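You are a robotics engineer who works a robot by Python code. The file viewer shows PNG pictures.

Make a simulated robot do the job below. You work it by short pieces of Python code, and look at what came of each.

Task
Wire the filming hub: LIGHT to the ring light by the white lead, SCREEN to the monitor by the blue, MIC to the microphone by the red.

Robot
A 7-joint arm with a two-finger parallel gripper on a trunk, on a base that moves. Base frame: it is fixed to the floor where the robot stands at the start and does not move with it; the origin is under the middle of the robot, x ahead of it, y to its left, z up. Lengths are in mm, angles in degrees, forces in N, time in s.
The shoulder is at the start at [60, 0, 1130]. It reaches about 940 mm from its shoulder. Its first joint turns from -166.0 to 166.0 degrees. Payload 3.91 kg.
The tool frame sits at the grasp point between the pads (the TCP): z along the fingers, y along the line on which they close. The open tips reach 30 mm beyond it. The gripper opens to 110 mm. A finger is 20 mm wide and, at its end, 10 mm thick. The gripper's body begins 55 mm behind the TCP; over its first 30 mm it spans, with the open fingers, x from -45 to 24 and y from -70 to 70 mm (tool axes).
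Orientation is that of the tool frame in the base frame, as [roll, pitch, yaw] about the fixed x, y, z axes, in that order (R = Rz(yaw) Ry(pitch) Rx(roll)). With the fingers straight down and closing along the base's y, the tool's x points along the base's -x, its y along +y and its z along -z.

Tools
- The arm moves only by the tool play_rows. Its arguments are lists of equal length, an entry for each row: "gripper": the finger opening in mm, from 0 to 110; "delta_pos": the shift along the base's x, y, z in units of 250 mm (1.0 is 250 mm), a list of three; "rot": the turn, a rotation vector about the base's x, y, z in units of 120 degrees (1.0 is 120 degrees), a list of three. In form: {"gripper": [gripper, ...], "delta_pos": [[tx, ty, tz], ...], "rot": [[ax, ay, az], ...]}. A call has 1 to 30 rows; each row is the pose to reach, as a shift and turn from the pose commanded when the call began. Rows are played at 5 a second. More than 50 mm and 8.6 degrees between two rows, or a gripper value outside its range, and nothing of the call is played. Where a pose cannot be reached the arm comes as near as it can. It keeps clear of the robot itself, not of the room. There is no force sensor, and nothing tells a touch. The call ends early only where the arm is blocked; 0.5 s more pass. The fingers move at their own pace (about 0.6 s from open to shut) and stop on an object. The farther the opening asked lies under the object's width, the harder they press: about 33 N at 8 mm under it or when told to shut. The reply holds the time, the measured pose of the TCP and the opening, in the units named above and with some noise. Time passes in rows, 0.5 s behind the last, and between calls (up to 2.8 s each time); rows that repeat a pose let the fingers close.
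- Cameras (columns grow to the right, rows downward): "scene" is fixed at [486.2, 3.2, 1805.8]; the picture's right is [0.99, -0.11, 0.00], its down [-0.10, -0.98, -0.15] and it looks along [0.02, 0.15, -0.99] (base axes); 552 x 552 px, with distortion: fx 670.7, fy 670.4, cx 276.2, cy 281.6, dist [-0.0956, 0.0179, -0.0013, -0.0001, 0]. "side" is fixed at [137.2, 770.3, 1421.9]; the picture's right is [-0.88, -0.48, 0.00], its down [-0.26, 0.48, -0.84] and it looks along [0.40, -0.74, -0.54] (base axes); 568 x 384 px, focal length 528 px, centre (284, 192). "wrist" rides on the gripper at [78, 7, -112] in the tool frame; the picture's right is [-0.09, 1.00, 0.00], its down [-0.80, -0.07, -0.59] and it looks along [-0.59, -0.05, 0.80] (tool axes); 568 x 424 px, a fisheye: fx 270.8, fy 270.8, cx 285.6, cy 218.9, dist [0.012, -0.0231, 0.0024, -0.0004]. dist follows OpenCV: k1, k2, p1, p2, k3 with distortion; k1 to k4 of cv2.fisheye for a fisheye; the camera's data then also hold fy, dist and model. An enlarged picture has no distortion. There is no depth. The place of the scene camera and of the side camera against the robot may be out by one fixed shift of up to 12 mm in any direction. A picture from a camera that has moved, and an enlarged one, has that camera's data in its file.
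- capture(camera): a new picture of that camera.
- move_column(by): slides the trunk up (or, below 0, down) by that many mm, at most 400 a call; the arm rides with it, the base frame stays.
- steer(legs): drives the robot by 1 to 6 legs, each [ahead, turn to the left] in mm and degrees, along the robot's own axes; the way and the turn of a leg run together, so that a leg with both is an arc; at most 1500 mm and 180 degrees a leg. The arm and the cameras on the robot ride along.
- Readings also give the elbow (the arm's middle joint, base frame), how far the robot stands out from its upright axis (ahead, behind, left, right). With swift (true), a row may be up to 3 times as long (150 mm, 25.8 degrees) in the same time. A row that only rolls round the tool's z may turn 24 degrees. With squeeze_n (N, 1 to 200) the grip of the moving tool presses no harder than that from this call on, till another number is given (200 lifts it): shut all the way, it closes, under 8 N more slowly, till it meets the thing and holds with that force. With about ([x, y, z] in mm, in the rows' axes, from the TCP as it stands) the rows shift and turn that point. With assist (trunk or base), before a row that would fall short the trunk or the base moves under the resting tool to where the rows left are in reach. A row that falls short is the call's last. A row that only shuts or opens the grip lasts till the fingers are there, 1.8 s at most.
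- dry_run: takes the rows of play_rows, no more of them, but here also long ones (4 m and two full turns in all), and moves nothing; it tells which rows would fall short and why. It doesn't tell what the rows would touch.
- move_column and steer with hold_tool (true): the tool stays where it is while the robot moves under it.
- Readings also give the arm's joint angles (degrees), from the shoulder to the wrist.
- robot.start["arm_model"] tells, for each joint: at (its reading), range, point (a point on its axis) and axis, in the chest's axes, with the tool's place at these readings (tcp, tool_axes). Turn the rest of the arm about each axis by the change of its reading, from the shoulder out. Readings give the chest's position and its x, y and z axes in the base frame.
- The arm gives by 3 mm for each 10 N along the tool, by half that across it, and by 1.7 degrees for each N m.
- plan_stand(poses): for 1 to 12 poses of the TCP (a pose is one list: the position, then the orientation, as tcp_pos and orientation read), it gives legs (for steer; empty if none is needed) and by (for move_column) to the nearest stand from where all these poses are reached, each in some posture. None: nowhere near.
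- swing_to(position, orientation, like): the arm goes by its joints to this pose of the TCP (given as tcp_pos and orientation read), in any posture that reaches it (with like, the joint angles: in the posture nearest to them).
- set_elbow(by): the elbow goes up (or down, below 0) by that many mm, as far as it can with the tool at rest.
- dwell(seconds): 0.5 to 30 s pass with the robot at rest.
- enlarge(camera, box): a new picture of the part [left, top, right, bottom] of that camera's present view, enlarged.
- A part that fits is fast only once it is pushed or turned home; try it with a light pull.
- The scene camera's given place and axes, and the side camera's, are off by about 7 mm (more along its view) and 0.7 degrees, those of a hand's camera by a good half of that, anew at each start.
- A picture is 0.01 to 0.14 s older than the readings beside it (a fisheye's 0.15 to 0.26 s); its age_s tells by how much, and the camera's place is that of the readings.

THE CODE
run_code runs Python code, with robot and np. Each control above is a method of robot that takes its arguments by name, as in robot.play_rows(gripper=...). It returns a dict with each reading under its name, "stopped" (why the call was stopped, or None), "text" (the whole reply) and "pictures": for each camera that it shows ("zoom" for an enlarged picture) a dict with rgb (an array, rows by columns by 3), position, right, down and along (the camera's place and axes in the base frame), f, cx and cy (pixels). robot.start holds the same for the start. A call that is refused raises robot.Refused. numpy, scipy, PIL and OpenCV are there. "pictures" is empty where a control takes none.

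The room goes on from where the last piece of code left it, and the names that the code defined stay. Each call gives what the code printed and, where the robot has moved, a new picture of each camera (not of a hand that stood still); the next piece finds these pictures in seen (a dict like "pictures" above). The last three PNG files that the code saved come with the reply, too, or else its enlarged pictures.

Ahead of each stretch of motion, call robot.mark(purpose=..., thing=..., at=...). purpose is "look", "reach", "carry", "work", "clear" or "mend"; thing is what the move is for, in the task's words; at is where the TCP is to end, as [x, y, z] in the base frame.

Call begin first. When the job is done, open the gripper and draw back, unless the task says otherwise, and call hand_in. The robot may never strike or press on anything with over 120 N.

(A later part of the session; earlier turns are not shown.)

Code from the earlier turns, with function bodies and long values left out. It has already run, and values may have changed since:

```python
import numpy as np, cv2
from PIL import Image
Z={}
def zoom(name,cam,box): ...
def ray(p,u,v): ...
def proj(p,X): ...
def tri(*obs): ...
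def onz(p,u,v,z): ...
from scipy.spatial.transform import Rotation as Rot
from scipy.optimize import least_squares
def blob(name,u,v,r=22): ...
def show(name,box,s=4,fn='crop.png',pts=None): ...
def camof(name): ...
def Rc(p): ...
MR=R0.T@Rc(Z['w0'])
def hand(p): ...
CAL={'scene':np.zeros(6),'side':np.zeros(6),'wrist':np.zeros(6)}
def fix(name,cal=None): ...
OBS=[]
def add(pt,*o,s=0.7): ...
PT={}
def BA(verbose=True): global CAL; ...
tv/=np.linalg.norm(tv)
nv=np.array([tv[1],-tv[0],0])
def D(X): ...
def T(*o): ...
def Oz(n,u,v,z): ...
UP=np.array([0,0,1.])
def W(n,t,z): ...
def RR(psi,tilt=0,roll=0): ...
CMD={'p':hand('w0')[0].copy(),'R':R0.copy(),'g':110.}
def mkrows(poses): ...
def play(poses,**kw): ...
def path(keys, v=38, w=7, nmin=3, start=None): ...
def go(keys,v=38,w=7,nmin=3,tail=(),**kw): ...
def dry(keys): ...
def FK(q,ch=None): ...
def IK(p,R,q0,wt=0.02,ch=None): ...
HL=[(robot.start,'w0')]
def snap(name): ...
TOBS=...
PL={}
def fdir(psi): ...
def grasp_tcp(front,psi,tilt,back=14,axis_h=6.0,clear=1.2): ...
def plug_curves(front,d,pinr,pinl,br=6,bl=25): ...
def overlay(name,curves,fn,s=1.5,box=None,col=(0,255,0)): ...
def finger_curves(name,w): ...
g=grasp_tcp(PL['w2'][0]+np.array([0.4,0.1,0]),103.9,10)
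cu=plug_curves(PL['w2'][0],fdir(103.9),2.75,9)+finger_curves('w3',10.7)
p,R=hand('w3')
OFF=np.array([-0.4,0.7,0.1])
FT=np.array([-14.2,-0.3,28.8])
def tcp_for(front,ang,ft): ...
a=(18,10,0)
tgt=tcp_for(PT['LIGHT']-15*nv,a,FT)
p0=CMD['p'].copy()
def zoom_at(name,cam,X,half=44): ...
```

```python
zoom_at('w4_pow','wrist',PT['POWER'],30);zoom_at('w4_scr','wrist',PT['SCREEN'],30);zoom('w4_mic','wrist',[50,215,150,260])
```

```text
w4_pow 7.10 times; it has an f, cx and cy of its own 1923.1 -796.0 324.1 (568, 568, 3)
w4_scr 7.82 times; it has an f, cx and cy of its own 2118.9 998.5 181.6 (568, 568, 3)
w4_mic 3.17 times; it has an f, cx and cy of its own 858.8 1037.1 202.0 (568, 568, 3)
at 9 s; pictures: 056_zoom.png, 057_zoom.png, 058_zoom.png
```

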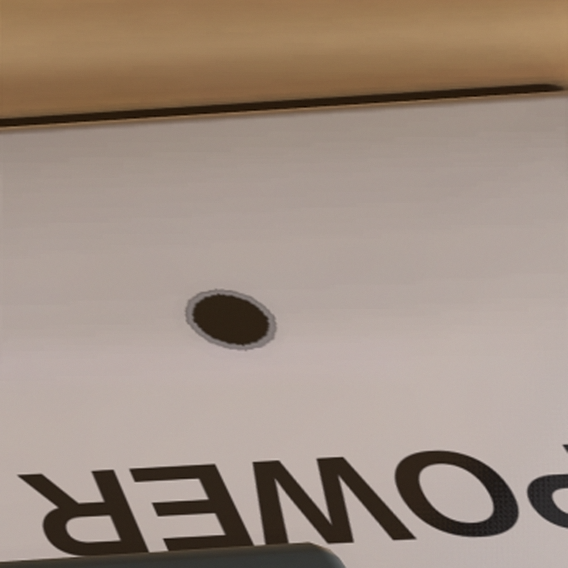

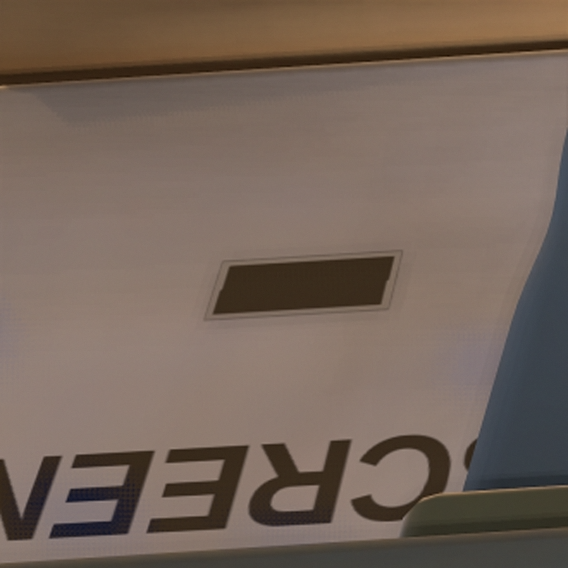

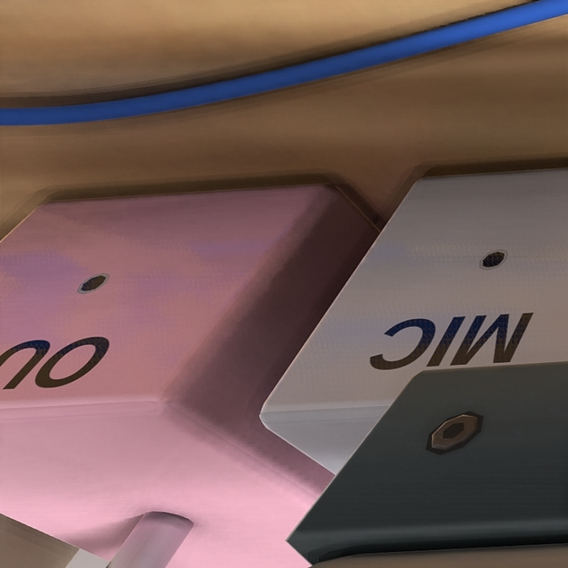

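```python
for a in [('w4_pow',231,319,70),('w4_scr',304,285,120),('w4_mic',93,283,25),('w4_mic',494,259,25),('s4_z',250,189,20)]: print(a,blob(*a))
def sid(name): return tuple(np.round(Z[name]['position'],1))
SN={}
def fix(name,cal=None,sn=None):
    cal=cal or CAL; sn=SN if sn is None else sn
    p=dict(Z[name]);c=camof(name);d=cal[c];R=Rc(p)
    R2=R@Rot.from_rotvec(np.radians(d[3:])).as_matrix()
    pos=np.array(p['position'])+(R@MR.T@d[:3] if c=='wrist' else d[:3])
    if c=='wrist' and sid(name) in sn:
        e=sn[sid(name)];h=hand(name)[0];E=Rot.from_rotvec(np.radians(e[3:])).as_matrix()
        pos=h+E@(pos-h)+e[:3];R2=E@R2
    p['position']=pos;p['right'],p['down'],p['along']=R2.T
    return p
def handf(name,sn=None):
    sn=SN if sn is None else sn
    p,R=hand(name);e=sn.get(sid(name),np.zeros(6));return p+e[:3],Rot.from_rotvec(np.radians(e[3:])).as_matrix()@R
def BA(verbose=True):
    global CAL,SN
    names=sorted({o[1] for o in OBS});pics=sorted({o[0] for o in OBS}|{o[0] for o in TOBS})
    ids=sorted({sid(n) for n in pics+[o[1] for o in TOBS] if camof(n)=='wrist'});m=18+6*len(ids)
    x0=[CAL['scene'],CAL['side'],CAL['wrist']]+[SN.get(i,np.zeros(6)) for i in ids]
    for n in names: x0.append(PT[n] if n in PT else tri(*[(fix(o[0]),o[2],o[3]) for o in OBS if o[1]==n])[0])
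    x0=np.concatenate(x0)
    def res(x):
        cal={'scene':x[:6],'side':x[6:12],'wrist':x[12:18]};sn=dict(zip(ids,x[18:m].reshape(-1,6)));Q=dict(zip(names,x[m:].reshape(-1,3)))
        fp={n:fix(n,cal,sn) for n in pics};r=[]
        for n,pt,u,v,s in OBS: r+=list((proj(fp[n],Q[pt])[0]-[u,v])/s)
        for o in TOBS:
            h,R=handf(o[1],sn);r+=list((proj(fp[o[0]],h+R@np.array(o[2]))[0]-o[3:5])/o[5])
        r+=list(x[:3]/9)+list(x[3:6]/.6)+list(x[6:9]/9)+list(x[9:12]/.6)+list(x[12:15]/3)+list(x[15:18]/.35)
        r+=list((x[18:m].reshape(-1,6)/[.7,.7,.7,.12,.12,.12]).ravel())
        return np.array(r)
    s=least_squares(res,x0,loss='soft_l1',f_scale=2,x_scale='jac',max_nfev=12)
    x=s.x;CAL={'scene':x[:6],'side':x[6:12],'wrist':x[12:18]};SN.update(dict(zip(ids,x[18:m].reshape(-1,6))));PT.update(dict(zip(names,x[m:].reshape(-1,3))))
    if verbose:
        print('rms',np.sqrt(np.mean(s.fun**2)));print(CAL);print(SN)
        for k in ['POWER','LIGHT','SCREEN','MIC','OUT','VIDEO']: print(k,D(PT[k]))
        for i,o in enumerate(OBS+TOBS):
            e=s.fun[2*i:2*i+2]
            if np.abs(e).max()>2: print('big',o,e)
add('POWER',('w4_pow',*blob('w4_pow',231,319,70)[:2]),s=1.5);add('SCREEN',('w4_scr',303.5,285),s=1.5)
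add('OUT',('w4_mic',93,283),s=1);add('MIC',('w4_mic',494,259),s=1)
add('LIGHT',('w4_z',289,380),s=2.5)
BA()
def circ(X,r): t=np.linspace(0,2*np.pi,49)[:,None];return X+r*(np.cos(t)*tv+np.sin(t)*UP)
h,R=handf('w4');fr=h+R@FT;print('front',D(fr),'sock',D(PT['LIGHT']))
cu=plug_curves(fr,fdir(18),2.75,9)+[circ(PT['LIGHT'],3.0)]
overlay('w4_z',cu,'a.png',3,(160,180,400,440));overlay('s4_z',cu,'b.png',4,(220,140,460,270))
```

```text
('w4_pow', 231, 319, 70) (np.float64(230.42), np.float64(319.18), 2975)
('w4_scr', 304, 285, 120) (np.float64(303.95), np.float64(284.93), 8013)
('w4_mic', 93, 283, 25) (np.float64(92.98), np.float64(282.93), 221)
('w4_mic', 494, 259, 25) (np.float64(493.03), np.float64(259.2), 231)
('s4_z', 250, 189, 20) (np.float64(249.45), np.float64(188.75), 192)
rms 0.6922276985532526
{'scene': array([-9.85, -1.4 , -4.12,  0.29, -0.12,  0.48]), 'side': array([ 3.65,  2.63, -9.73,  0.23, -0.04, -0.05]), 'wrist': array([ 2.77,  5.46, -2.72,  0.05, -0.22, -0.  ])}
{(np.float64(224.8), np.float64(-135.7), np.float64(1268.1)): array([ 0.39,  0.49, -0.21,  0.16,  0.04, -0.08]), (np.float64(479.3), np.float64(297.6), np.float64(951.8)): array([-1.44, -0.31,  1.05, -0.28, -0.06,  0.46]), (np.float64(510.5), np.float64(44.8), np.float64(1020.7)): array([ 0.64, -0.18, -0.65,  0.01, -0.01, -0.22])}
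POWER [682.05 227.09 830.95]
LIGHT [681.57 127.32 830.8 ]
SCREEN [681.32  67.59 830.73]
MIC [681.1    7.59 830.46]
OUT [680.6  -87.39 830.53]
VIDEO [ 679.98 -222.4   830.28]
big ('w0_fl', 'w0', (9.8, -54.9, 30), 454.5, 118.3, 2) [ 2.01 -0.69]
front [662.46 127.16 831.61] sock [681.57 127.32 830.8 ]
at 9 s; pictures: a.png, b.png
```

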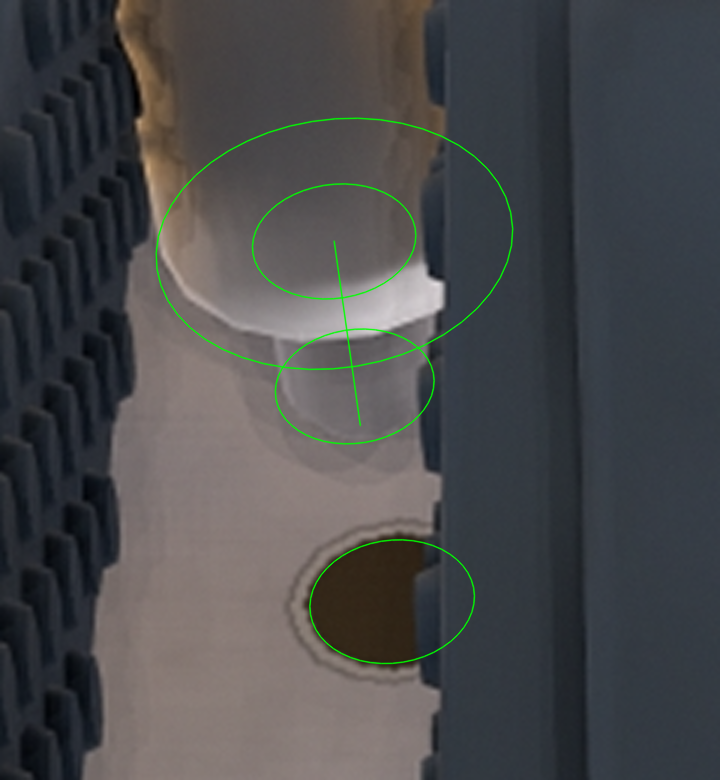

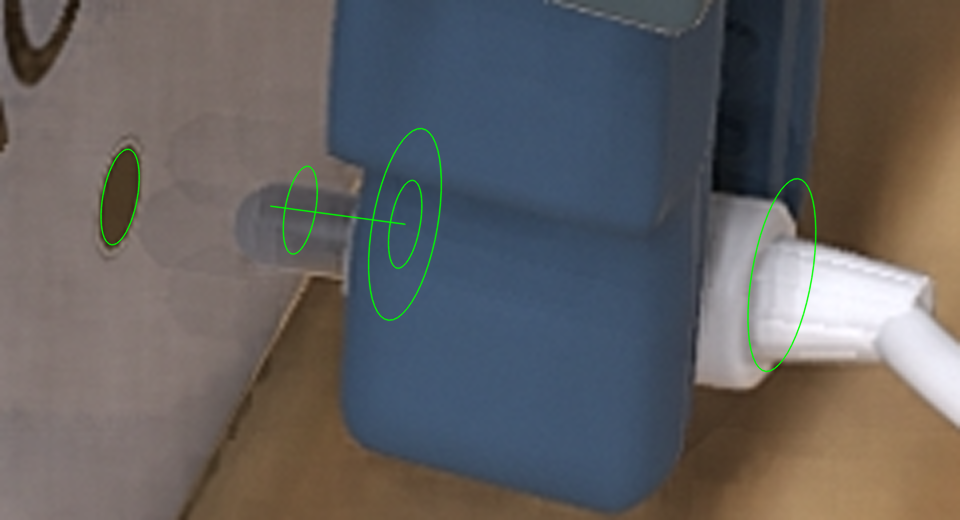

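```python
def poly_sdf(P,poly):
    d=np.full(len(P),1e9);ins=np.ones(len(P),bool)
    for a,b in zip(poly,np.roll(poly,-1,0)):
        e=b-a;w=P-a;t=np.clip(w@e/(e@e),0,1);d=np.minimum(d,np.linalg.norm(w-t[:,None]*e,axis=1));ins&=(e[0]*w[:,1]-e[1]*w[:,0])<=0
    return np.where(ins,-d,d)
def prof(pts): a=np.array(pts,float);return np.vstack([a,(a*[1,-1])[::-1]])
WHITE={'body':prof([(-25,5.2),(-24.2,6),(-.3,6),(0,5.7)]),'pin':prof([(-3,2.75),(6.6,2.75),(8.2,2.0),(9,0.9)])}
RED={'body':prof([(-25,5.2),(-24.2,6),(-.3,6),(0,5.7)]),'pin':prof([(-3,1.75),(12.3,1.75),(13.5,1.25),(14,0.6)])}
def dirv(yaw,pitch): return fdir(yaw)*np.cos(np.radians(pitch))+UP*np.sin(np.radians(pitch))
def fit_round(model,pts,fr0,yaw0,pitch0=0,sy=1.0,sp=2.0):
    rays=[(ray(fix(n),u,v),part) for n,part,u,v in pts]
    def res(x):
        d=dirv(x[3],x[4]);r=[]
        for (o,e),part in rays:
            t0=(x[:3]-o)@e;Pn=o+(t0+np.arange(-45,45,.15))[:,None]*e-x[:3];s=Pn@d
            r.append(poly_sdf(np.stack([s,np.linalg.norm(Pn-s[:,None]*d,axis=1)],1),model[part]).min()/.2)
        return np.r_[r,(x[3]-yaw0)/sy,(x[4]-pitch0)/sp,(x[:3]-fr0)/5]
    s=least_squares(res,np.r_[fr0,yaw0,pitch0],diff_step=None,x_scale=1,loss='soft_l1')
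    print('resid mm',(s.fun[:len(pts)]*.2).round(2),'sd',np.sqrt(np.diag(np.linalg.inv(s.jac.T@s.jac))))
    return s.x
def cp(name,part,pts,s=1,o=(0,0)): return [(name,part,(u+.5)/s-.5+o[0],(v+.5)/s-.5+o[1]) for u,v in pts]
pts=cp('s4_z','pin',[(290,182),(325,187),(290,269),(335,275),(235,222)],4,(220,140))+cp('s4_z','body',[(740,196),(720,387)],4,(220,140))\
 +cp('w4_z','pin',[(277,350),(281,385),(360,437)],3,(160,180))+cp('w4_z','body',[(330,340),(250,330),(190,293),(420,317),(152,215)],3,(160,180))+cp('w4_z','body',[(176,55),(306,45)])
x=fit_round(WHITE,pts,fr,18);d=dirv(*x[3:]);tip=x[:3]+9*d
print('front',D(x[:3]),'yaw,pitch',x[3:],'sock-tip',D(PT['LIGHT']-tip),'sock-front',D(PT['LIGHT']-x[:3]))
cu=plug_curves(x[:3],d,2.75,9)+[circ(PT['LIGHT'],3.0)]
overlay('w4_z',cu,'a.png',2,(100,0,420,440));overlay('s4_z',cu,'b.png',4,(220,140,460,270))
```

```text
resid mm [ 0.22 -0.12 -0.04 -0.1   1.17 -0.04 -0.15 -0.09  0.   -0.06 -0.   -0.06
 -0.18 -0.01  0.04  0.24  0.12] sd [0.26 0.1  0.21 0.53 0.75]
front [663.33 127.13 829.97] yaw,pitch [18.85  2.34] sock-tip [9.24 0.06 0.46] sock-front [18.24  0.19  0.83]
at 9 s; pictures: a.png, b.png
```

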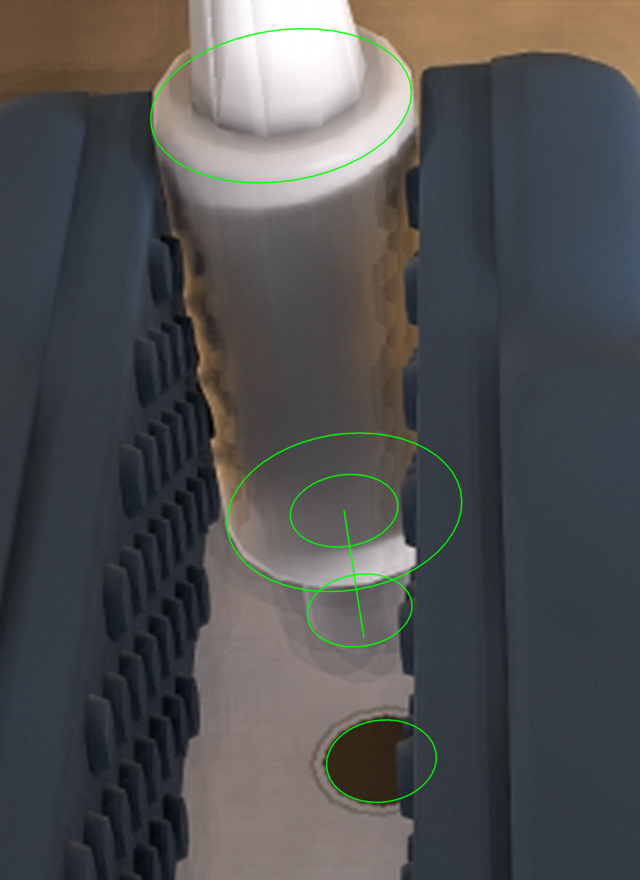

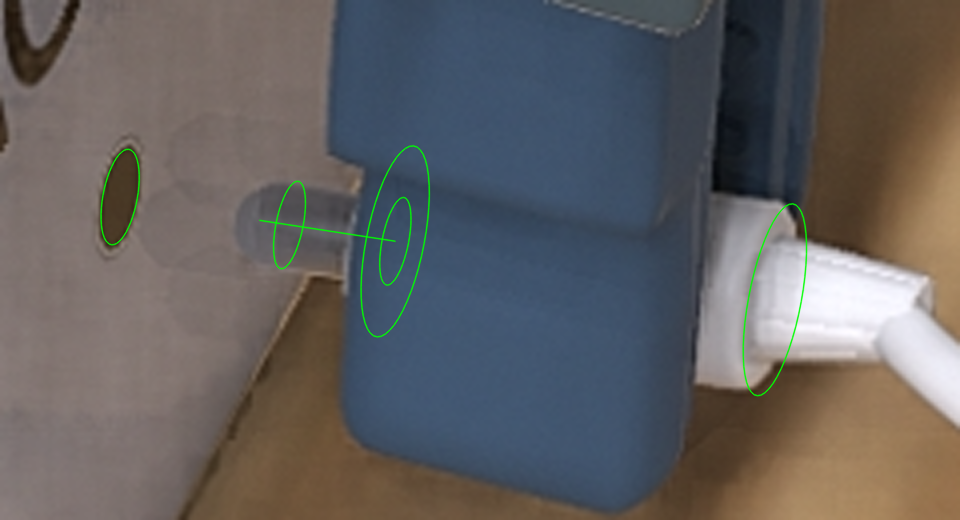

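```python
WHITE['pin']=prof([(-3,2.75),(7.25,2.75),(8.3,2.54),(9.2,1.95),(9.8,1.05),(10,.1)])
p0=CMD['p'].copy()+UP*0.6+tv*0.1
robot.mark(purpose='work',thing='white plug into LIGHT',at=(p0+18*nv).round(0).tolist())
Rk=CMD['R']
r=play([(p0+s*nv,Rk,0) for s in (3,6.5,9.5,12.5,15.5,18)])
snap('w5');zoom_at('w5_z','wrist',PT['LIGHT']-12*nv);zoom('s5_z','side',[int(v) for v in (105,270,197,332)])
```

```text
clock: 10.8
tcp_pos: [587.8, 323.9, 857.3]
orientation: [-179.9, 9.3, -162.1]
gripper_width: 10.6
joint angles: [-49.4, 60.3, -26.8, 84.3, 37.0, 34.6, -10.9]
elbow: [297.2, 253.3, 1290.7]
joints allow a turn about the tool's z of: [200.0, -230.0]
trunk travel left (down, up): [-575.0, 35.0]
robot x, y, heading: [-0.4, 0.8, 0.1]
stands out: [626.0, 255.0, 382.0, 258.0]
chest position: [-1.3, -0.1, 1130.4]
chest axes: [[1.0, -0.0004, 0.0006], [0.0004, 1.0, 0.0003], [-0.0006, -0.0003, 1.0]]
cmd [591.53 326.76 857.84] read-cmd [-3.73 -2.86 -0.54] []
hand [587.63 325.28 859.25] hand-cmd [-3.89 -1.48  1.41] rot err [-0.1   0.68 -0.25] read-hand(tool) [ 0.57 -1.37  1.88]
w5_z 6.26 times; it has an f, cx and cy of its own 1696.4 340.4 440.1 (568, 568, 3)
s5_z 6.17 times; it has an f, cx and cy of its own 3256.8 1105.1 -481.0 (384, 568, 3)
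at 11 s; pictures: scene, wrist, side, 061_zoom.png, 062_zoom.png
```

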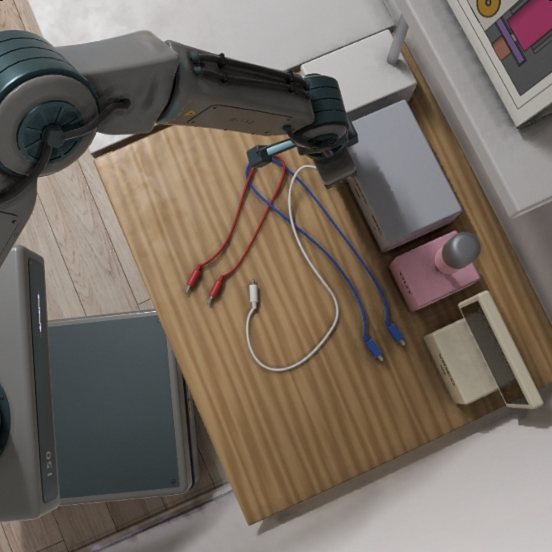

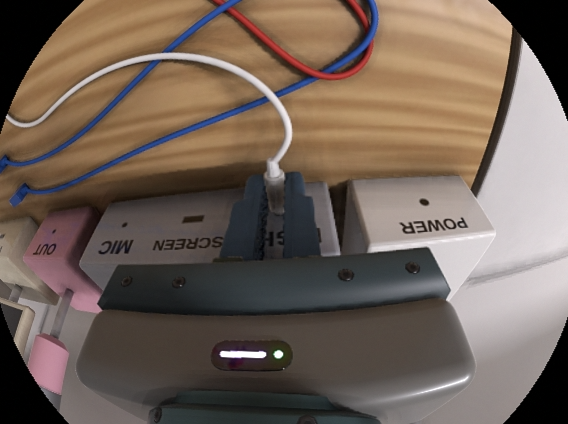

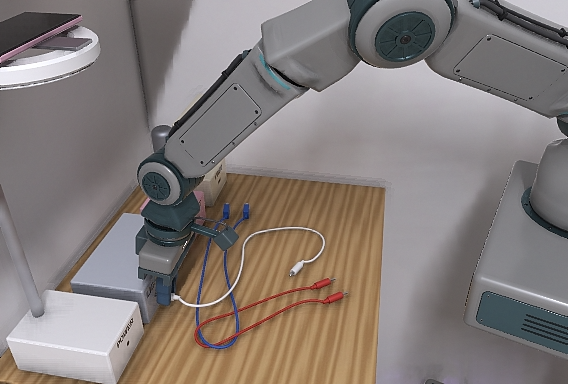

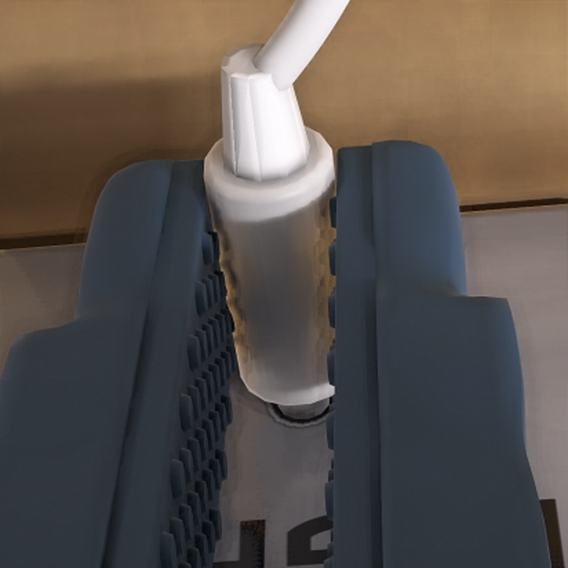

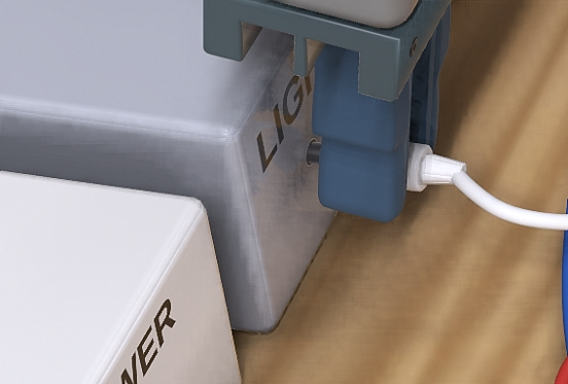

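```python
r=play([(p0+s*nv,Rk,0) for s in (19.7,21.4,23)])
snap('w6');zoom('w6_z','wrist',[232,149,320,237]);zoom('s6_z','side',[105,270,197,332])
```

```text
clock: 11.7
tcp_pos: [592.9, 324.6, 856.6]
orientation: [180.0, 9.3, -162.0]
gripper_width: 10.6
joint angles: [-49.0, 60.8, -26.9, 83.0, 36.8, 35.4, -10.6]
elbow: [299.8, 253.4, 1286.9]
joints allow a turn about the tool's z of: [200.0, -230.0]
trunk travel left (down, up): [-575.0, 35.0]
robot x, y, heading: [-0.3, 0.8, 0.1]
stands out: [631.0, 255.0, 383.0, 258.0]
chest position: [-1.4, -0.1, 1130.4]
chest axes: [[1.0, 0.0001, 0.0008], [-0.0001, 1.0, 0.0003], [-0.0008, -0.0003, 1.0]]
cmd [596.28 328.31 857.84] read-cmd [-3.38 -3.71 -1.24] []
hand [592.62 326.09 857.62] hand-cmd [-3.66 -2.22 -0.22] rot err [-0.15  0.8  -0.26] read-hand(tool) [ 0.35 -1.5   0.98]
w6_z 6.25 times; it has an f, cx and cy of its own 1691.4 346.9 452.8 (568, 568, 3)
s6_z 6.17 times; it has an f, cx and cy of its own 3256.8 1105.1 -481.0 (384, 568, 3)
at 12 s; pictures: scene, wrist, side, 066_zoom.png, 067_zoom.png
```

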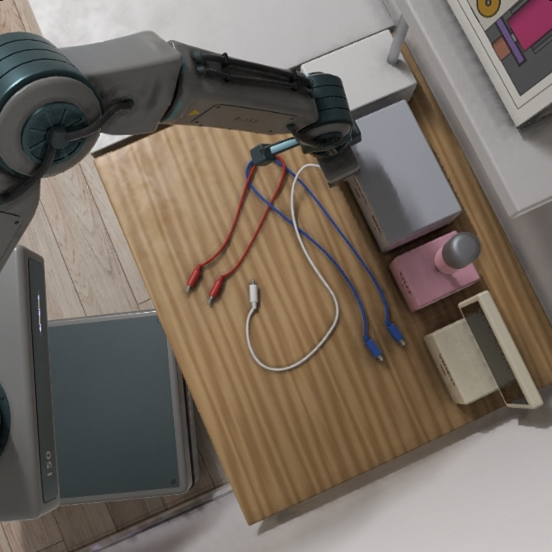

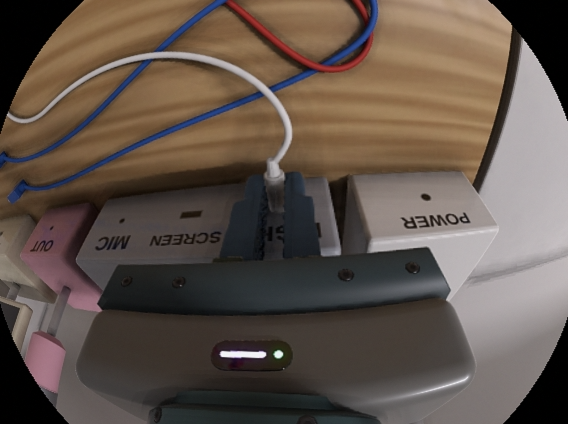

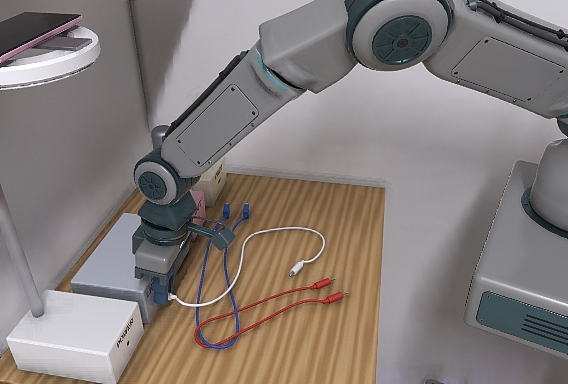

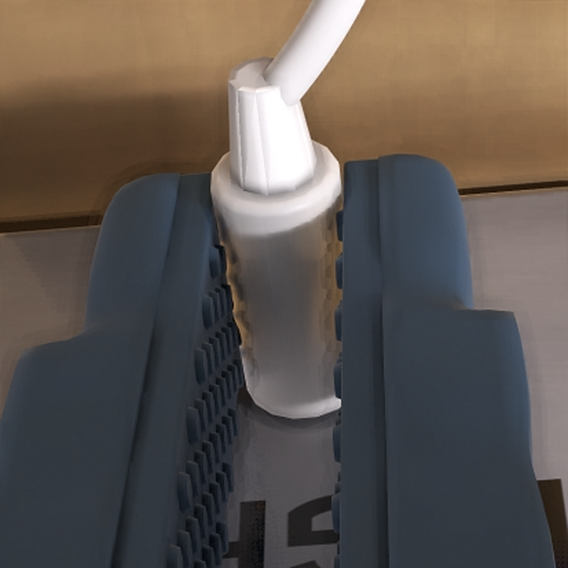

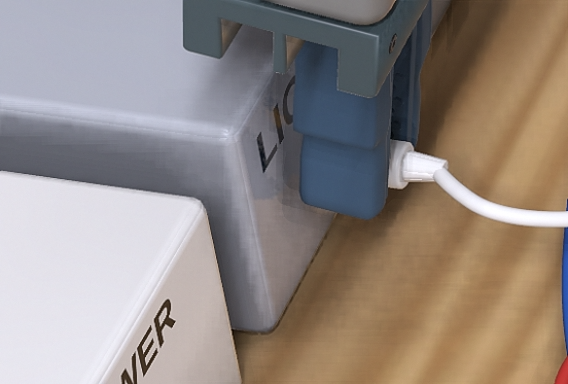

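```python
def shift(a,b,box,m=30):
    A=Z[a]['rgb'].astype(np.float32);B=Z[b]['rgb'].astype(np.float32);x0,y0,x1,y1=box
    X0=max(x0-m,0);Y0=max(y0-m,0)
    R=cv2.matchTemplate(B[Y0:y1+m,X0:x1+m],A[y0:y1,x0:x1],cv2.TM_CCOEFF_NORMED);j,i=np.unravel_index(R.argmax(),R.shape)
    f=lambda l,c,r:0.5*(l-r)/(l-2*c+r)
    di=f(*R[j,i-1:i+2]) if 0<i<R.shape[1]-1 else 0;dj=f(*R[j-1:j+2,i]) if 0<j<R.shape[0]-1 else 0
    return round(i+di+X0-x0,2),round(j+dj+Y0-y0,2),round(float(R.max()),2)
r=play([(p0+s*nv,Rk,0) for s in (24,25)])
zoom('s7_z','side',[105,270,197,332])
print('plug 5->6',shift('s5_z','s6_z',(410,140,462,190)),'plug 6->7',shift('s6_z','s7_z',(392,138,444,188)),'hub',shift('s5_z','s7_z',(200,100,280,180)))
```

```text
clock: 12.2
tcp_pos: [593.0, 324.7, 856.7]
orientation: [179.9, 9.2, -162.2]
gripper_width: 10.6
joint angles: [-49.0, 61.0, -27.0, 82.7, 36.7, 35.8, -10.4]
elbow: [302.6, 253.1, 1284.6]
joints allow a turn about the tool's z of: [200.0, -220.0]
trunk travel left (down, up): [-575.0, 35.0]
robot x, y, heading: [-0.3, 0.8, 0.1]
stands out: [631.0, 255.0, 383.0, 258.0]
chest position: [-1.7, -0.3, 1130.3]
chest axes: [[1.0, 0.0003, 0.001], [-0.0003, 1.0, 0.0005], [-0.001, -0.0005, 1.0]]
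cmd [598.19 328.92 857.84] read-cmd [-5.19 -4.22 -1.14] []
s7_z 6.17 times; it has an f, cx and cy of its own 3256.8 1105.1 -481.0 (384, 568, 3)
plug 5->6 (np.float64(-18.65), np.float64(-2.83), 0.99) plug 6->7 (np.float64(0.04), np.float64(-0.31), 0.99) hub (np.float64(-0.01), np.float64(0.19), 0.97)
at 12 s; pictures: scene, wrist, side, 070_zoom.png
```

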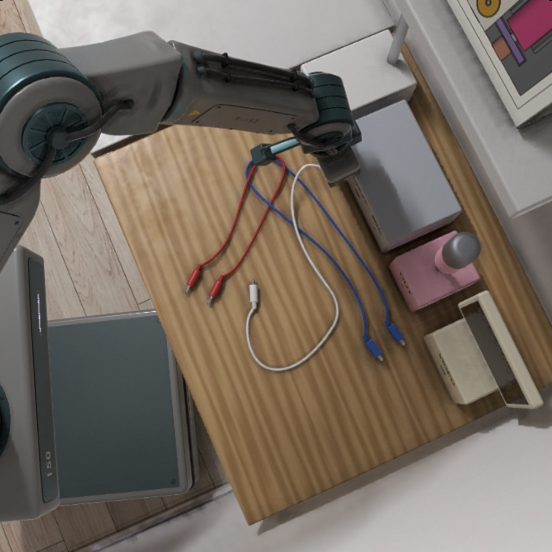

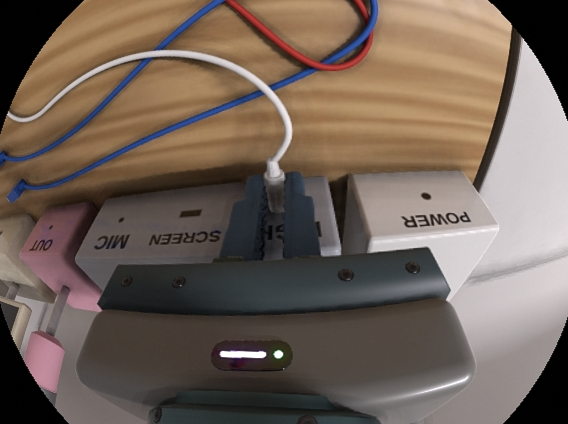

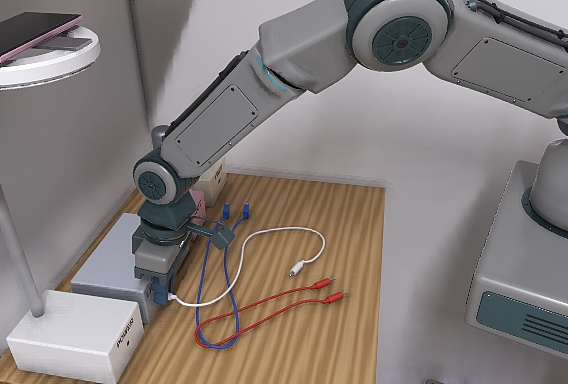

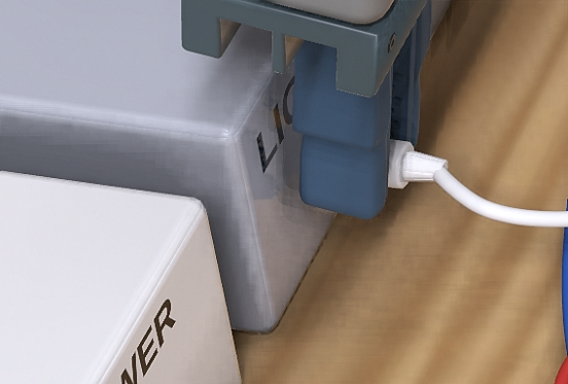

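```python
r=play([(p0+s*nv,Rk,0) for s in (21,18.2,16.8)])
zoom('s8_z','side',[105,270,197,332])
print('plug 7->8',shift('s7_z','s8_z',(392,138,444,188)))
snap('w8')
```

```text
clock: 13.0
tcp_pos: [592.5, 324.5, 856.4]
orientation: [179.9, 9.9, -162.2]
gripper_width: 10.6
joint angles: [-49.2, 60.3, -26.6, 84.1, 37.0, 34.0, -10.9]
elbow: [297.8, 250.9, 1289.0]
joints allow a turn about the tool's z of: [200.0, -230.0]
trunk travel left (down, up): [-575.0, 35.0]
robot x, y, heading: [-0.1, 0.8, 0.1]
stands out: [629.0, 255.0, 383.0, 258.0]
chest position: [0.7, 0.2, 1130.8]
chest axes: [[1.0, -0.0005, -0.0004], [0.0005, 1.0, -0.0001], [0.0004, 0.0001, 1.0]]
cmd [590.39 326.39 857.84] read-cmd [ 2.11 -1.89 -1.44] []
s8_z 6.17 times; it has an f, cx and cy of its own 3256.8 1105.1 -481.0 (384, 568, 3)
plug 7->8 (np.float64(0.18), np.float64(1.3), 0.99)
hand [590.72 325.48 858.21] hand-cmd [ 0.33 -0.91  0.37] rot err [ 0.08  0.08 -0.19] read-hand(tool) [-1.06 -1.48  2.02]
at 13 s; pictures: scene, wrist, side, 073_zoom.png
```

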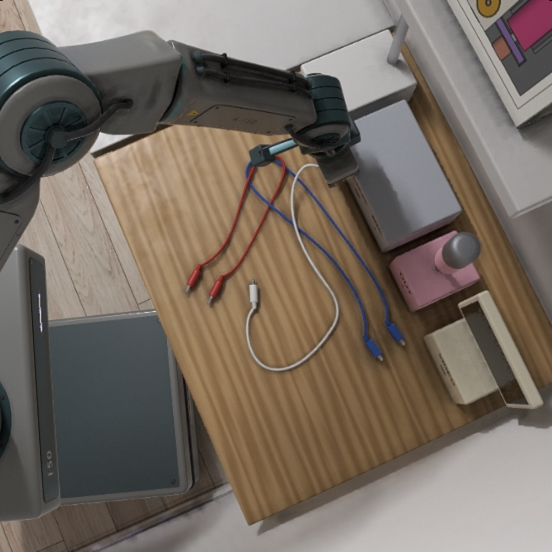

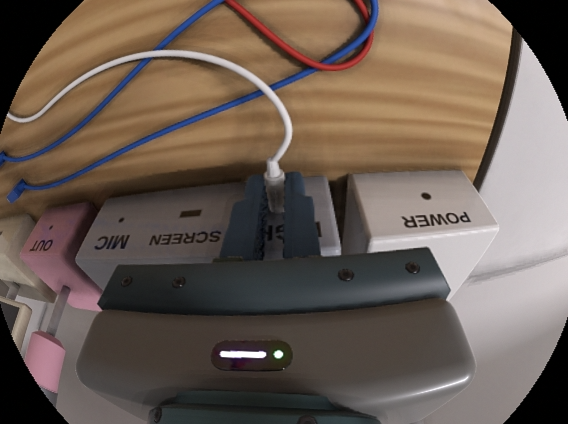

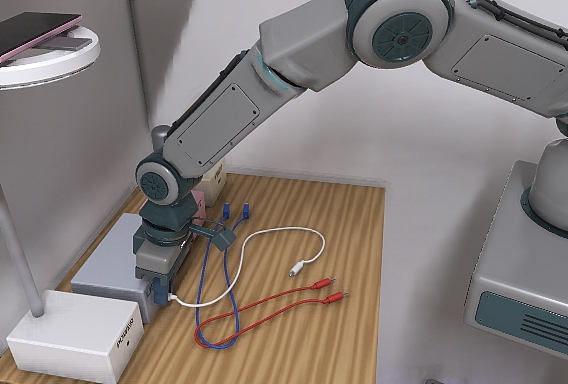

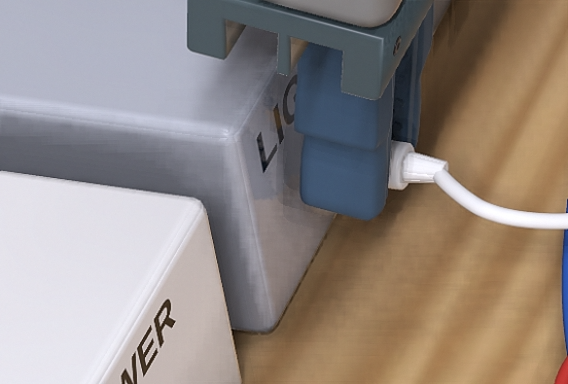

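```python
zoom('c9','scene',[208,252,300,344]);zoom('s9','side',[252,238,344,300])
```

```text
c9 5.99 times; it has an f, cx and cy of its own 4014.8 409.1 177.3 (552, 552, 3)
s9 6.17 times; it has an f, cx and cy of its own 3256.8 197.6 -283.4 (384, 568, 3)
at 13 s; pictures: 076_zoom.png, 077_zoom.png
```

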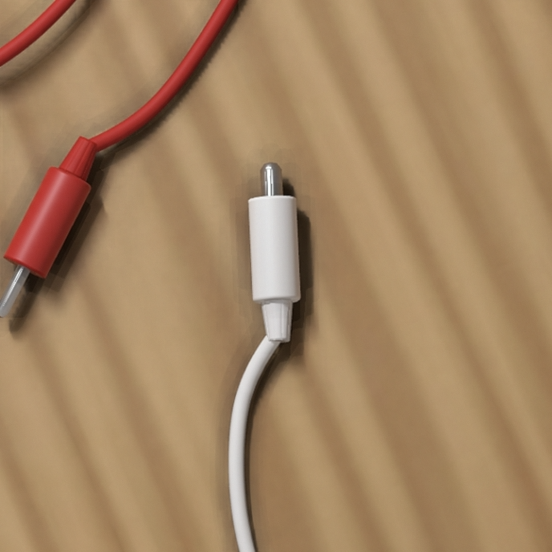

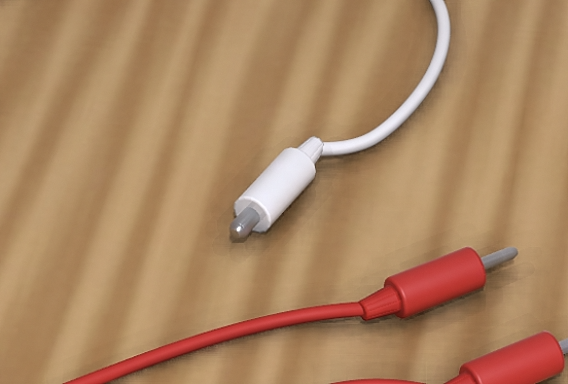

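```python
pts=cp('c9','body',[(248,215),(252,290),(297,210),(300,290),(258,197),(287,196)])+cp('c9','pin',[(260.5,180),(282,180),(271,162)])+cp('s9','body',[(252,182),(280,152),(280,218),(310,182)])+cp('s9','pin',[(230,228),(236,241)])
x=fit_round(WHITE,pts,np.array([452,155,805.5]),87,0,sy=10,sp=1);print(x)
f1=x[:3].copy();y1=x[3]
print('w2 front by the present fit',T(('w1_white',148.7,406.5),('c_wr',423.5,229),('s_wr',81,149)), 'fixed only',T(('c_wr',423.5,229),('s_wr',81,149)))
```

```text
resid mm [ 0.23  0.02  0.11 -0.04  0.05  0.01 -0.03 -0.07 -0.23  0.37  0.    0.12
 -0.05  0.06  0.13] sd [0.09 0.15 0.24 0.36 0.91]
[456.19 157.36 804.64  86.32  -2.63]
w2 front by the present fit (array([493.48, 164.46, 804.69]), [0.13, 0.2, 0.17]) fixed only (array([493.56, 164.36, 804.52]), [0.15, 0.15])
at 13 s; pictures: none, as the robot has not moved
```

```python
robot.mark(purpose='clear',thing='white plug in LIGHT',at=(CMD['p']-14*nv+UP*45).round(0).tolist())
pc=CMD['p'].copy()
r=play([(pc,Rk,28)])
g=grasp_tcp(f1-[0.7,0,0],y1,10)
robot.mark(purpose='reach',thing='white lead, second plug',at=g.round(0).tolist())
r=go([(pc-6*nv+UP*26,(18,10,0),30),(pc-60*nv-25*tv+UP*48,(36,10,0),32),(g-OFF+UP*45+[6,12,0],(y1-3,10,0),32),(g-OFF+UP*14,(y1,10,0),32)],v=32)
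snap('w10');zoom('w10_z','wrist',[225,140,315,230]);zoom('s10','side',[252,232,344,294]);zoom('s10_l','side',[105,270,197,332])
```

```text
clock: 13.7
tcp_pos: [590.0, 327.7, 858.9]
orientation: [-180.0, 10.0, -162.2]
gripper_width: 27.6
joint angles: [-49.5, 60.1, -26.7, 84.3, 37.0, 33.9, -10.7]
elbow: [296.9, 253.2, 1291.5]
joints allow a turn about the tool's z of: [200.0, -230.0]
trunk travel left (down, up): [-575.0, 35.0]
robot x, y, heading: [-0.3, 0.8, 0.1]
stands out: [628.0, 255.0, 385.0, 258.0]
chest position: [0.2, 0.3, 1130.9]
chest axes: [[1.0, 0.0007, -0.0002], [-0.0007, 1.0, -0.0002], [0.0002, 0.0002, 1.0]]
cmd [590.39 326.39 857.84] read-cmd [-0.39  1.31  1.06] []
15 rows
clock: 17.0
tcp_pos: [454.8, 137.9, 845.4]
orientation: [-179.9, 10.1, -93.7]
gripper_width: 31.4
joint angles: [-7.4, 43.9, 8.4, 123.4, 20.9, 10.7, -93.5]
elbow: [348.7, 42.6, 1377.0]
joints allow a turn about the tool's z of: [310.0, -160.0]
trunk travel left (down, up): [-575.0, 35.0]
robot x, y, heading: [-0.3, 0.8, 0.1]
stands out: [512.0, 255.0, 259.0, 258.0]
chest position: [0.3, 0.4, 1129.3]
chest axes: [[1.0, 0.0, -0.0001], [0.0, 1.0, -0.0001], [0.0001, 0.0001, 1.0]]
cmd [454.7  138.03 845.88] read-cmd [ 0.1  -0.13 -0.48] []
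hand [454.09 139.91 845.59] hand-cmd [-0.6   1.88 -0.29] rot err [-0.01 -0.05 -0.06] read-hand(tool) [ 1.97 -0.83 -0.15]
w10_z 6.05 times; it has an f, cx and cy of its own 1639.1 383.7 499.1 (568, 568, 3)
s10 6.17 times; it has an f, cx and cy of its own 3256.8 197.6 -246.3 (384, 568, 3)
s10_l 6.17 times; it has an f, cx and cy of its own 3256.8 1105.1 -481.0 (384, 568, 3)
at 17 s; pictures: scene, wrist, side, 081_zoom.png, 082_zoom.png, 083_zoom.png
```

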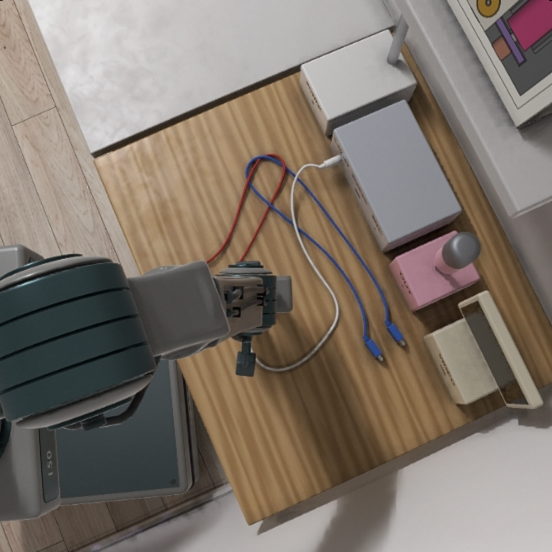

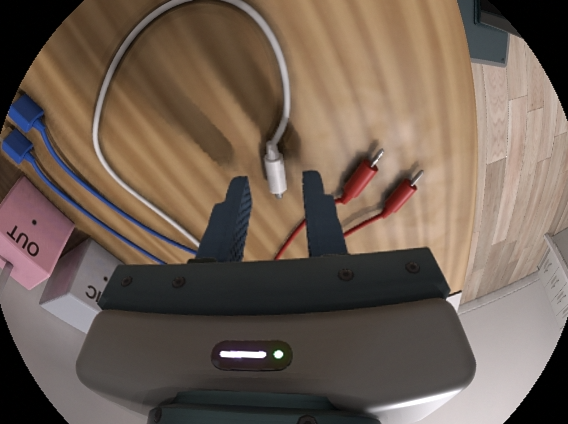

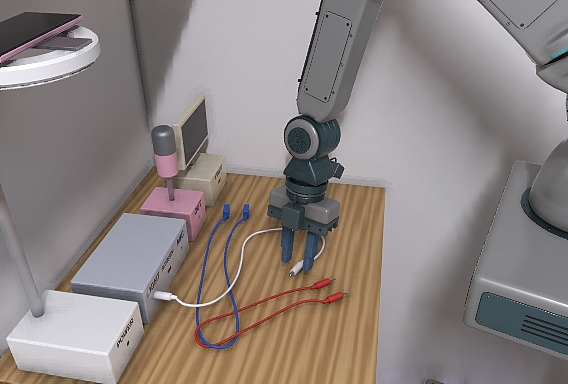

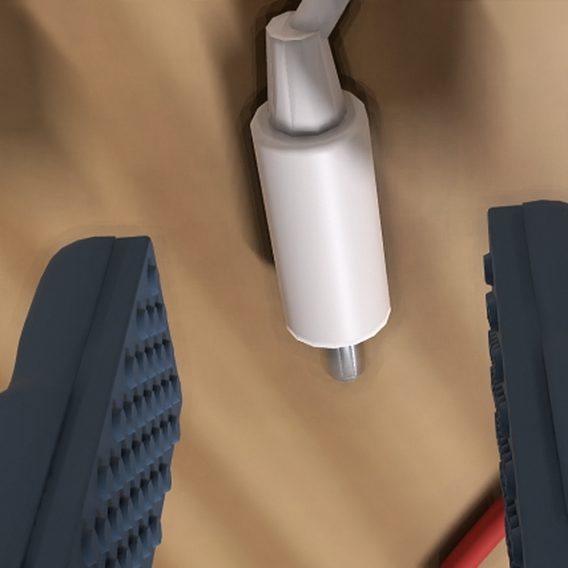

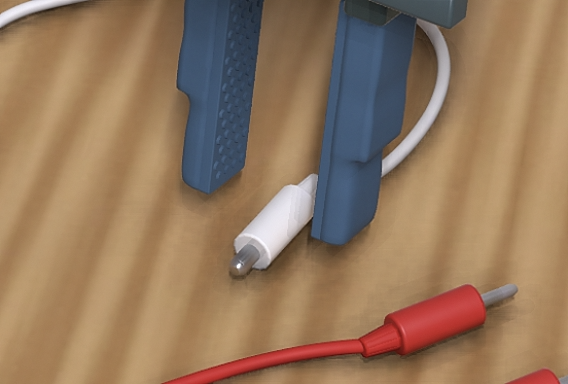

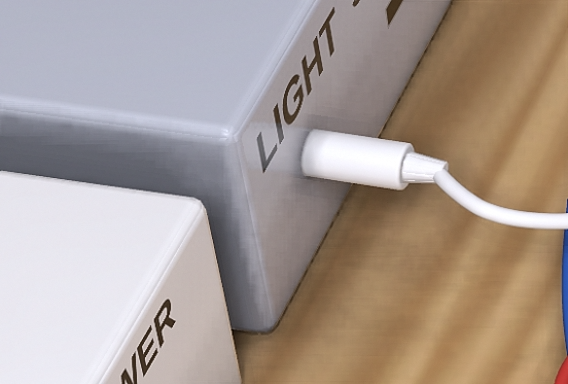

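```python
r=go([(g-OFF-2.6*fdir(y1),(y1,10,0),24)],v=10,nmin=3,tail=[0])
snap('w11');zoom('w11_z','wrist',[225,150,315,240])
```

```text
4 rows
clock: 18.5
tcp_pos: [454.5, 135.6, 832.7]
orientation: [-179.9, 10.1, -93.7]
gripper_width: 10.8
joint angles: [-6.4, 46.0, 9.1, 123.0, 20.5, 9.0, -94.0]
elbow: [358.8, 39.4, 1366.7]
joints allow a turn about the tool's z of: [310.0, -160.0]
trunk travel left (down, up): [-575.0, 35.0]
robot x, y, heading: [-0.3, 0.8, 0.1]
stands out: [511.0, 255.0, 259.0, 258.0]
chest position: [0.3, 0.4, 1129.3]
chest axes: [[1.0, 0.0, -0.0001], [0.0, 1.0, -0.0001], [0.0001, 0.0001, 1.0]]
cmd [454.53 135.43 831.88] read-cmd [-0.03  0.17  0.82] []
hand [453.58 137.1  832.17] hand-cmd [-0.95  1.67  0.29] rot err [-0.07  0.03 -0.08] read-hand(tool) [ 1.33 -1.01 -0.77]
w11_z 6.10 times; it has an f, cx and cy of its own 1653.1 384.1 436.5 (568, 568, 3)
at 19 s; pictures: scene, wrist, side, 087_zoom.png
```

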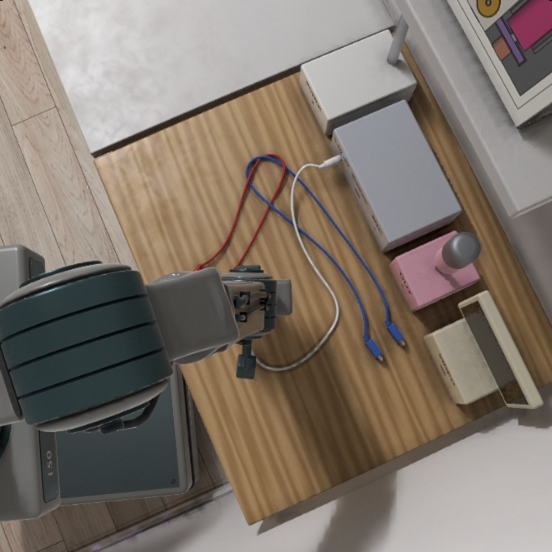

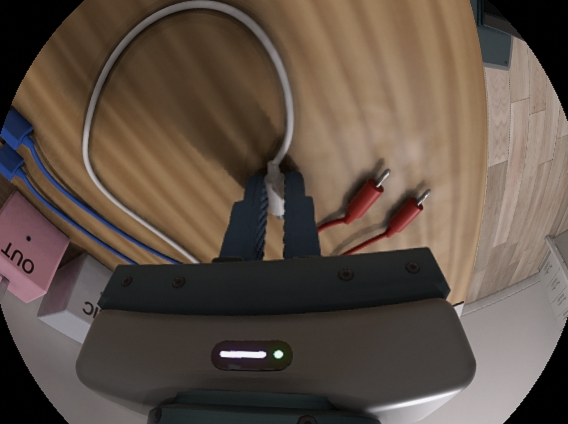

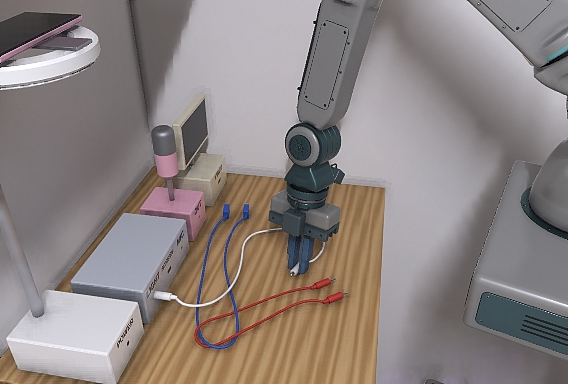

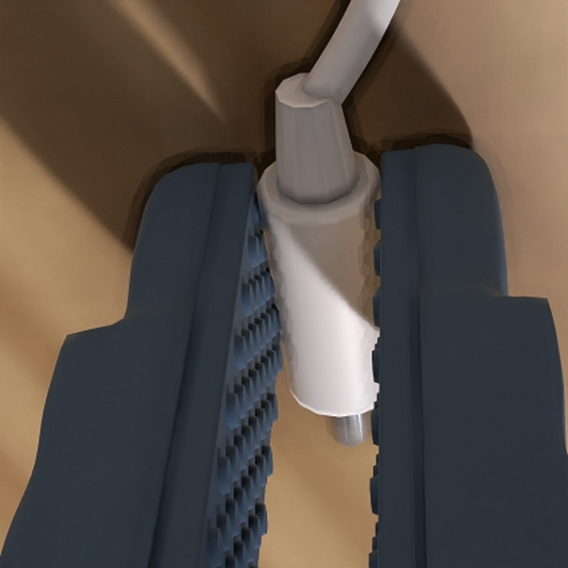

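```python
pL=p0.copy()
tgt=pL+99.8*tv+0.2*nv
robot.mark(purpose='carry',thing='white lead to the ring light',at=tgt.round(0).tolist())
pc=CMD['p'].copy();print(D(pc),D(tgt))
r=go([(pc+[3,14,32],(y1-2,10,0),0),(W(545,150,876),(52,10,0),0),(tgt-34*nv-8*tv+UP*5,(24,10,0),0),(tgt,(18,10,0),0)],v=30,w=7)
snap('w12');zoom('w12_z','wrist',[235,160,325,250]);zoom_at('s12','side',PT['POWER']-10*nv,46)
```

```text
[474.13 -11.74 831.88] [645.78 227.65 857.84]
15 rows
clock: 22.0
tcp_pos: [544.2, 417.7, 856.7]
orientation: [-179.9, 9.9, -162.0]
gripper_width: 10.8
joint angles: [-62.0, 64.1, -33.7, 79.3, 41.6, 39.3, -2.3]
elbow: [244.8, 306.7, 1266.8]
joints allow a turn about the tool's z of: [190.0, -230.0]
trunk travel left (down, up): [-575.0, 35.0]
robot x, y, heading: [-0.3, 0.8, 0.1]
stands out: [582.0, 255.0, 475.0, 258.0]
chest position: [-0.5, -0.2, 1127.6]
chest axes: [[1.0, 0.0, -0.0002], [0.0, 1.0, -0.0005], [0.0002, 0.0005, 1.0]]
cmd [543.74 416.17 857.84] read-cmd [ 0.46  1.53 -1.14] []
hand [543.89 417.76 856.98] hand-cmd [ 0.15  1.59 -0.86] rot err [-0.11  0.17 -0.02] read-hand(tool) [-0.22 -0.15  0.32]
w12_z 6.16 times; it has an f, cx and cy of its own 1667.2 320.0 373.2 (568, 568, 3)
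s12 6.17 times; it has an f, cx and cy of its own 3256.8 1210.1 -746.4 (384, 568, 3)
at 22 s; pictures: scene, wrist, side, 091_zoom.png, 092_zoom.png
```

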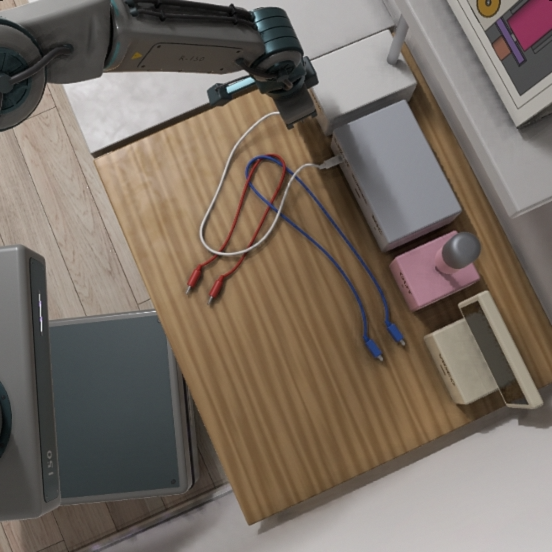

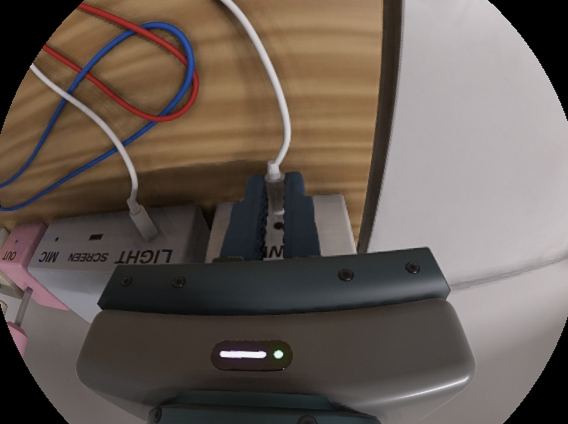

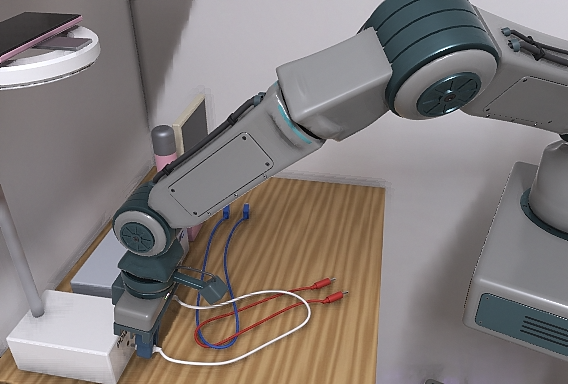

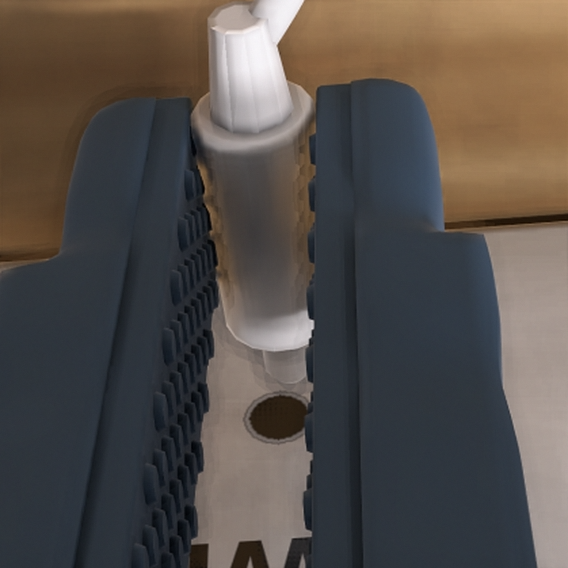

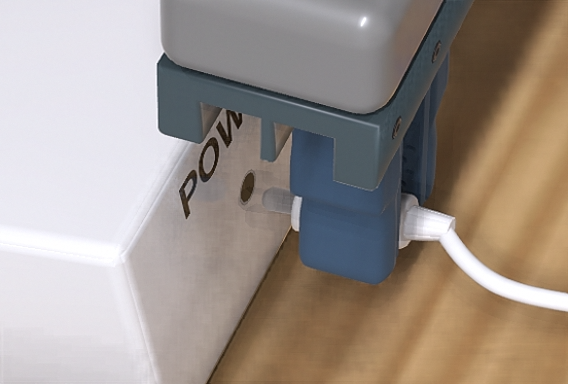

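```python
def anchor(name,X,u,v):
    # shift this wrist snapshot sideways so that X lands on (u,v)
    SN[sid(name)]=np.zeros(6)
    o,d=ray(fix(name),u,v);e=(X-o)-((X-o)@d)*d;SN[sid(name)]=np.r_[e,0,0,0];print('anchor shift',e)
def enh(name,box,s,fn):
    x0,y0,x1,y1=box;im=Z[name]['rgb'][y0:y1,x0:x1].astype(np.float32)
    lo,hi=np.percentile(im,2),np.percentile(im,99.5);im=np.clip((im-lo)/(hi-lo),0,1)*255
    Image.fromarray(cv2.resize(im,None,fx=s,fy=s,interpolation=cv2.INTER_CUBIC).clip(0,255).astype(np.uint8)).save(fn)
print(blob('s12',247,187,25),proj(fix('s12'),PT['POWER']))
enh('w12_z',(200,280,360,460),4,'a.png');enh('s12',(225,150,465,270),4,'b.png')
```

```text
(np.float64(247.15), np.float64(186.89), 273) [[247.15 186.8 ]]
at 22 s; pictures: a.png, b.png
```

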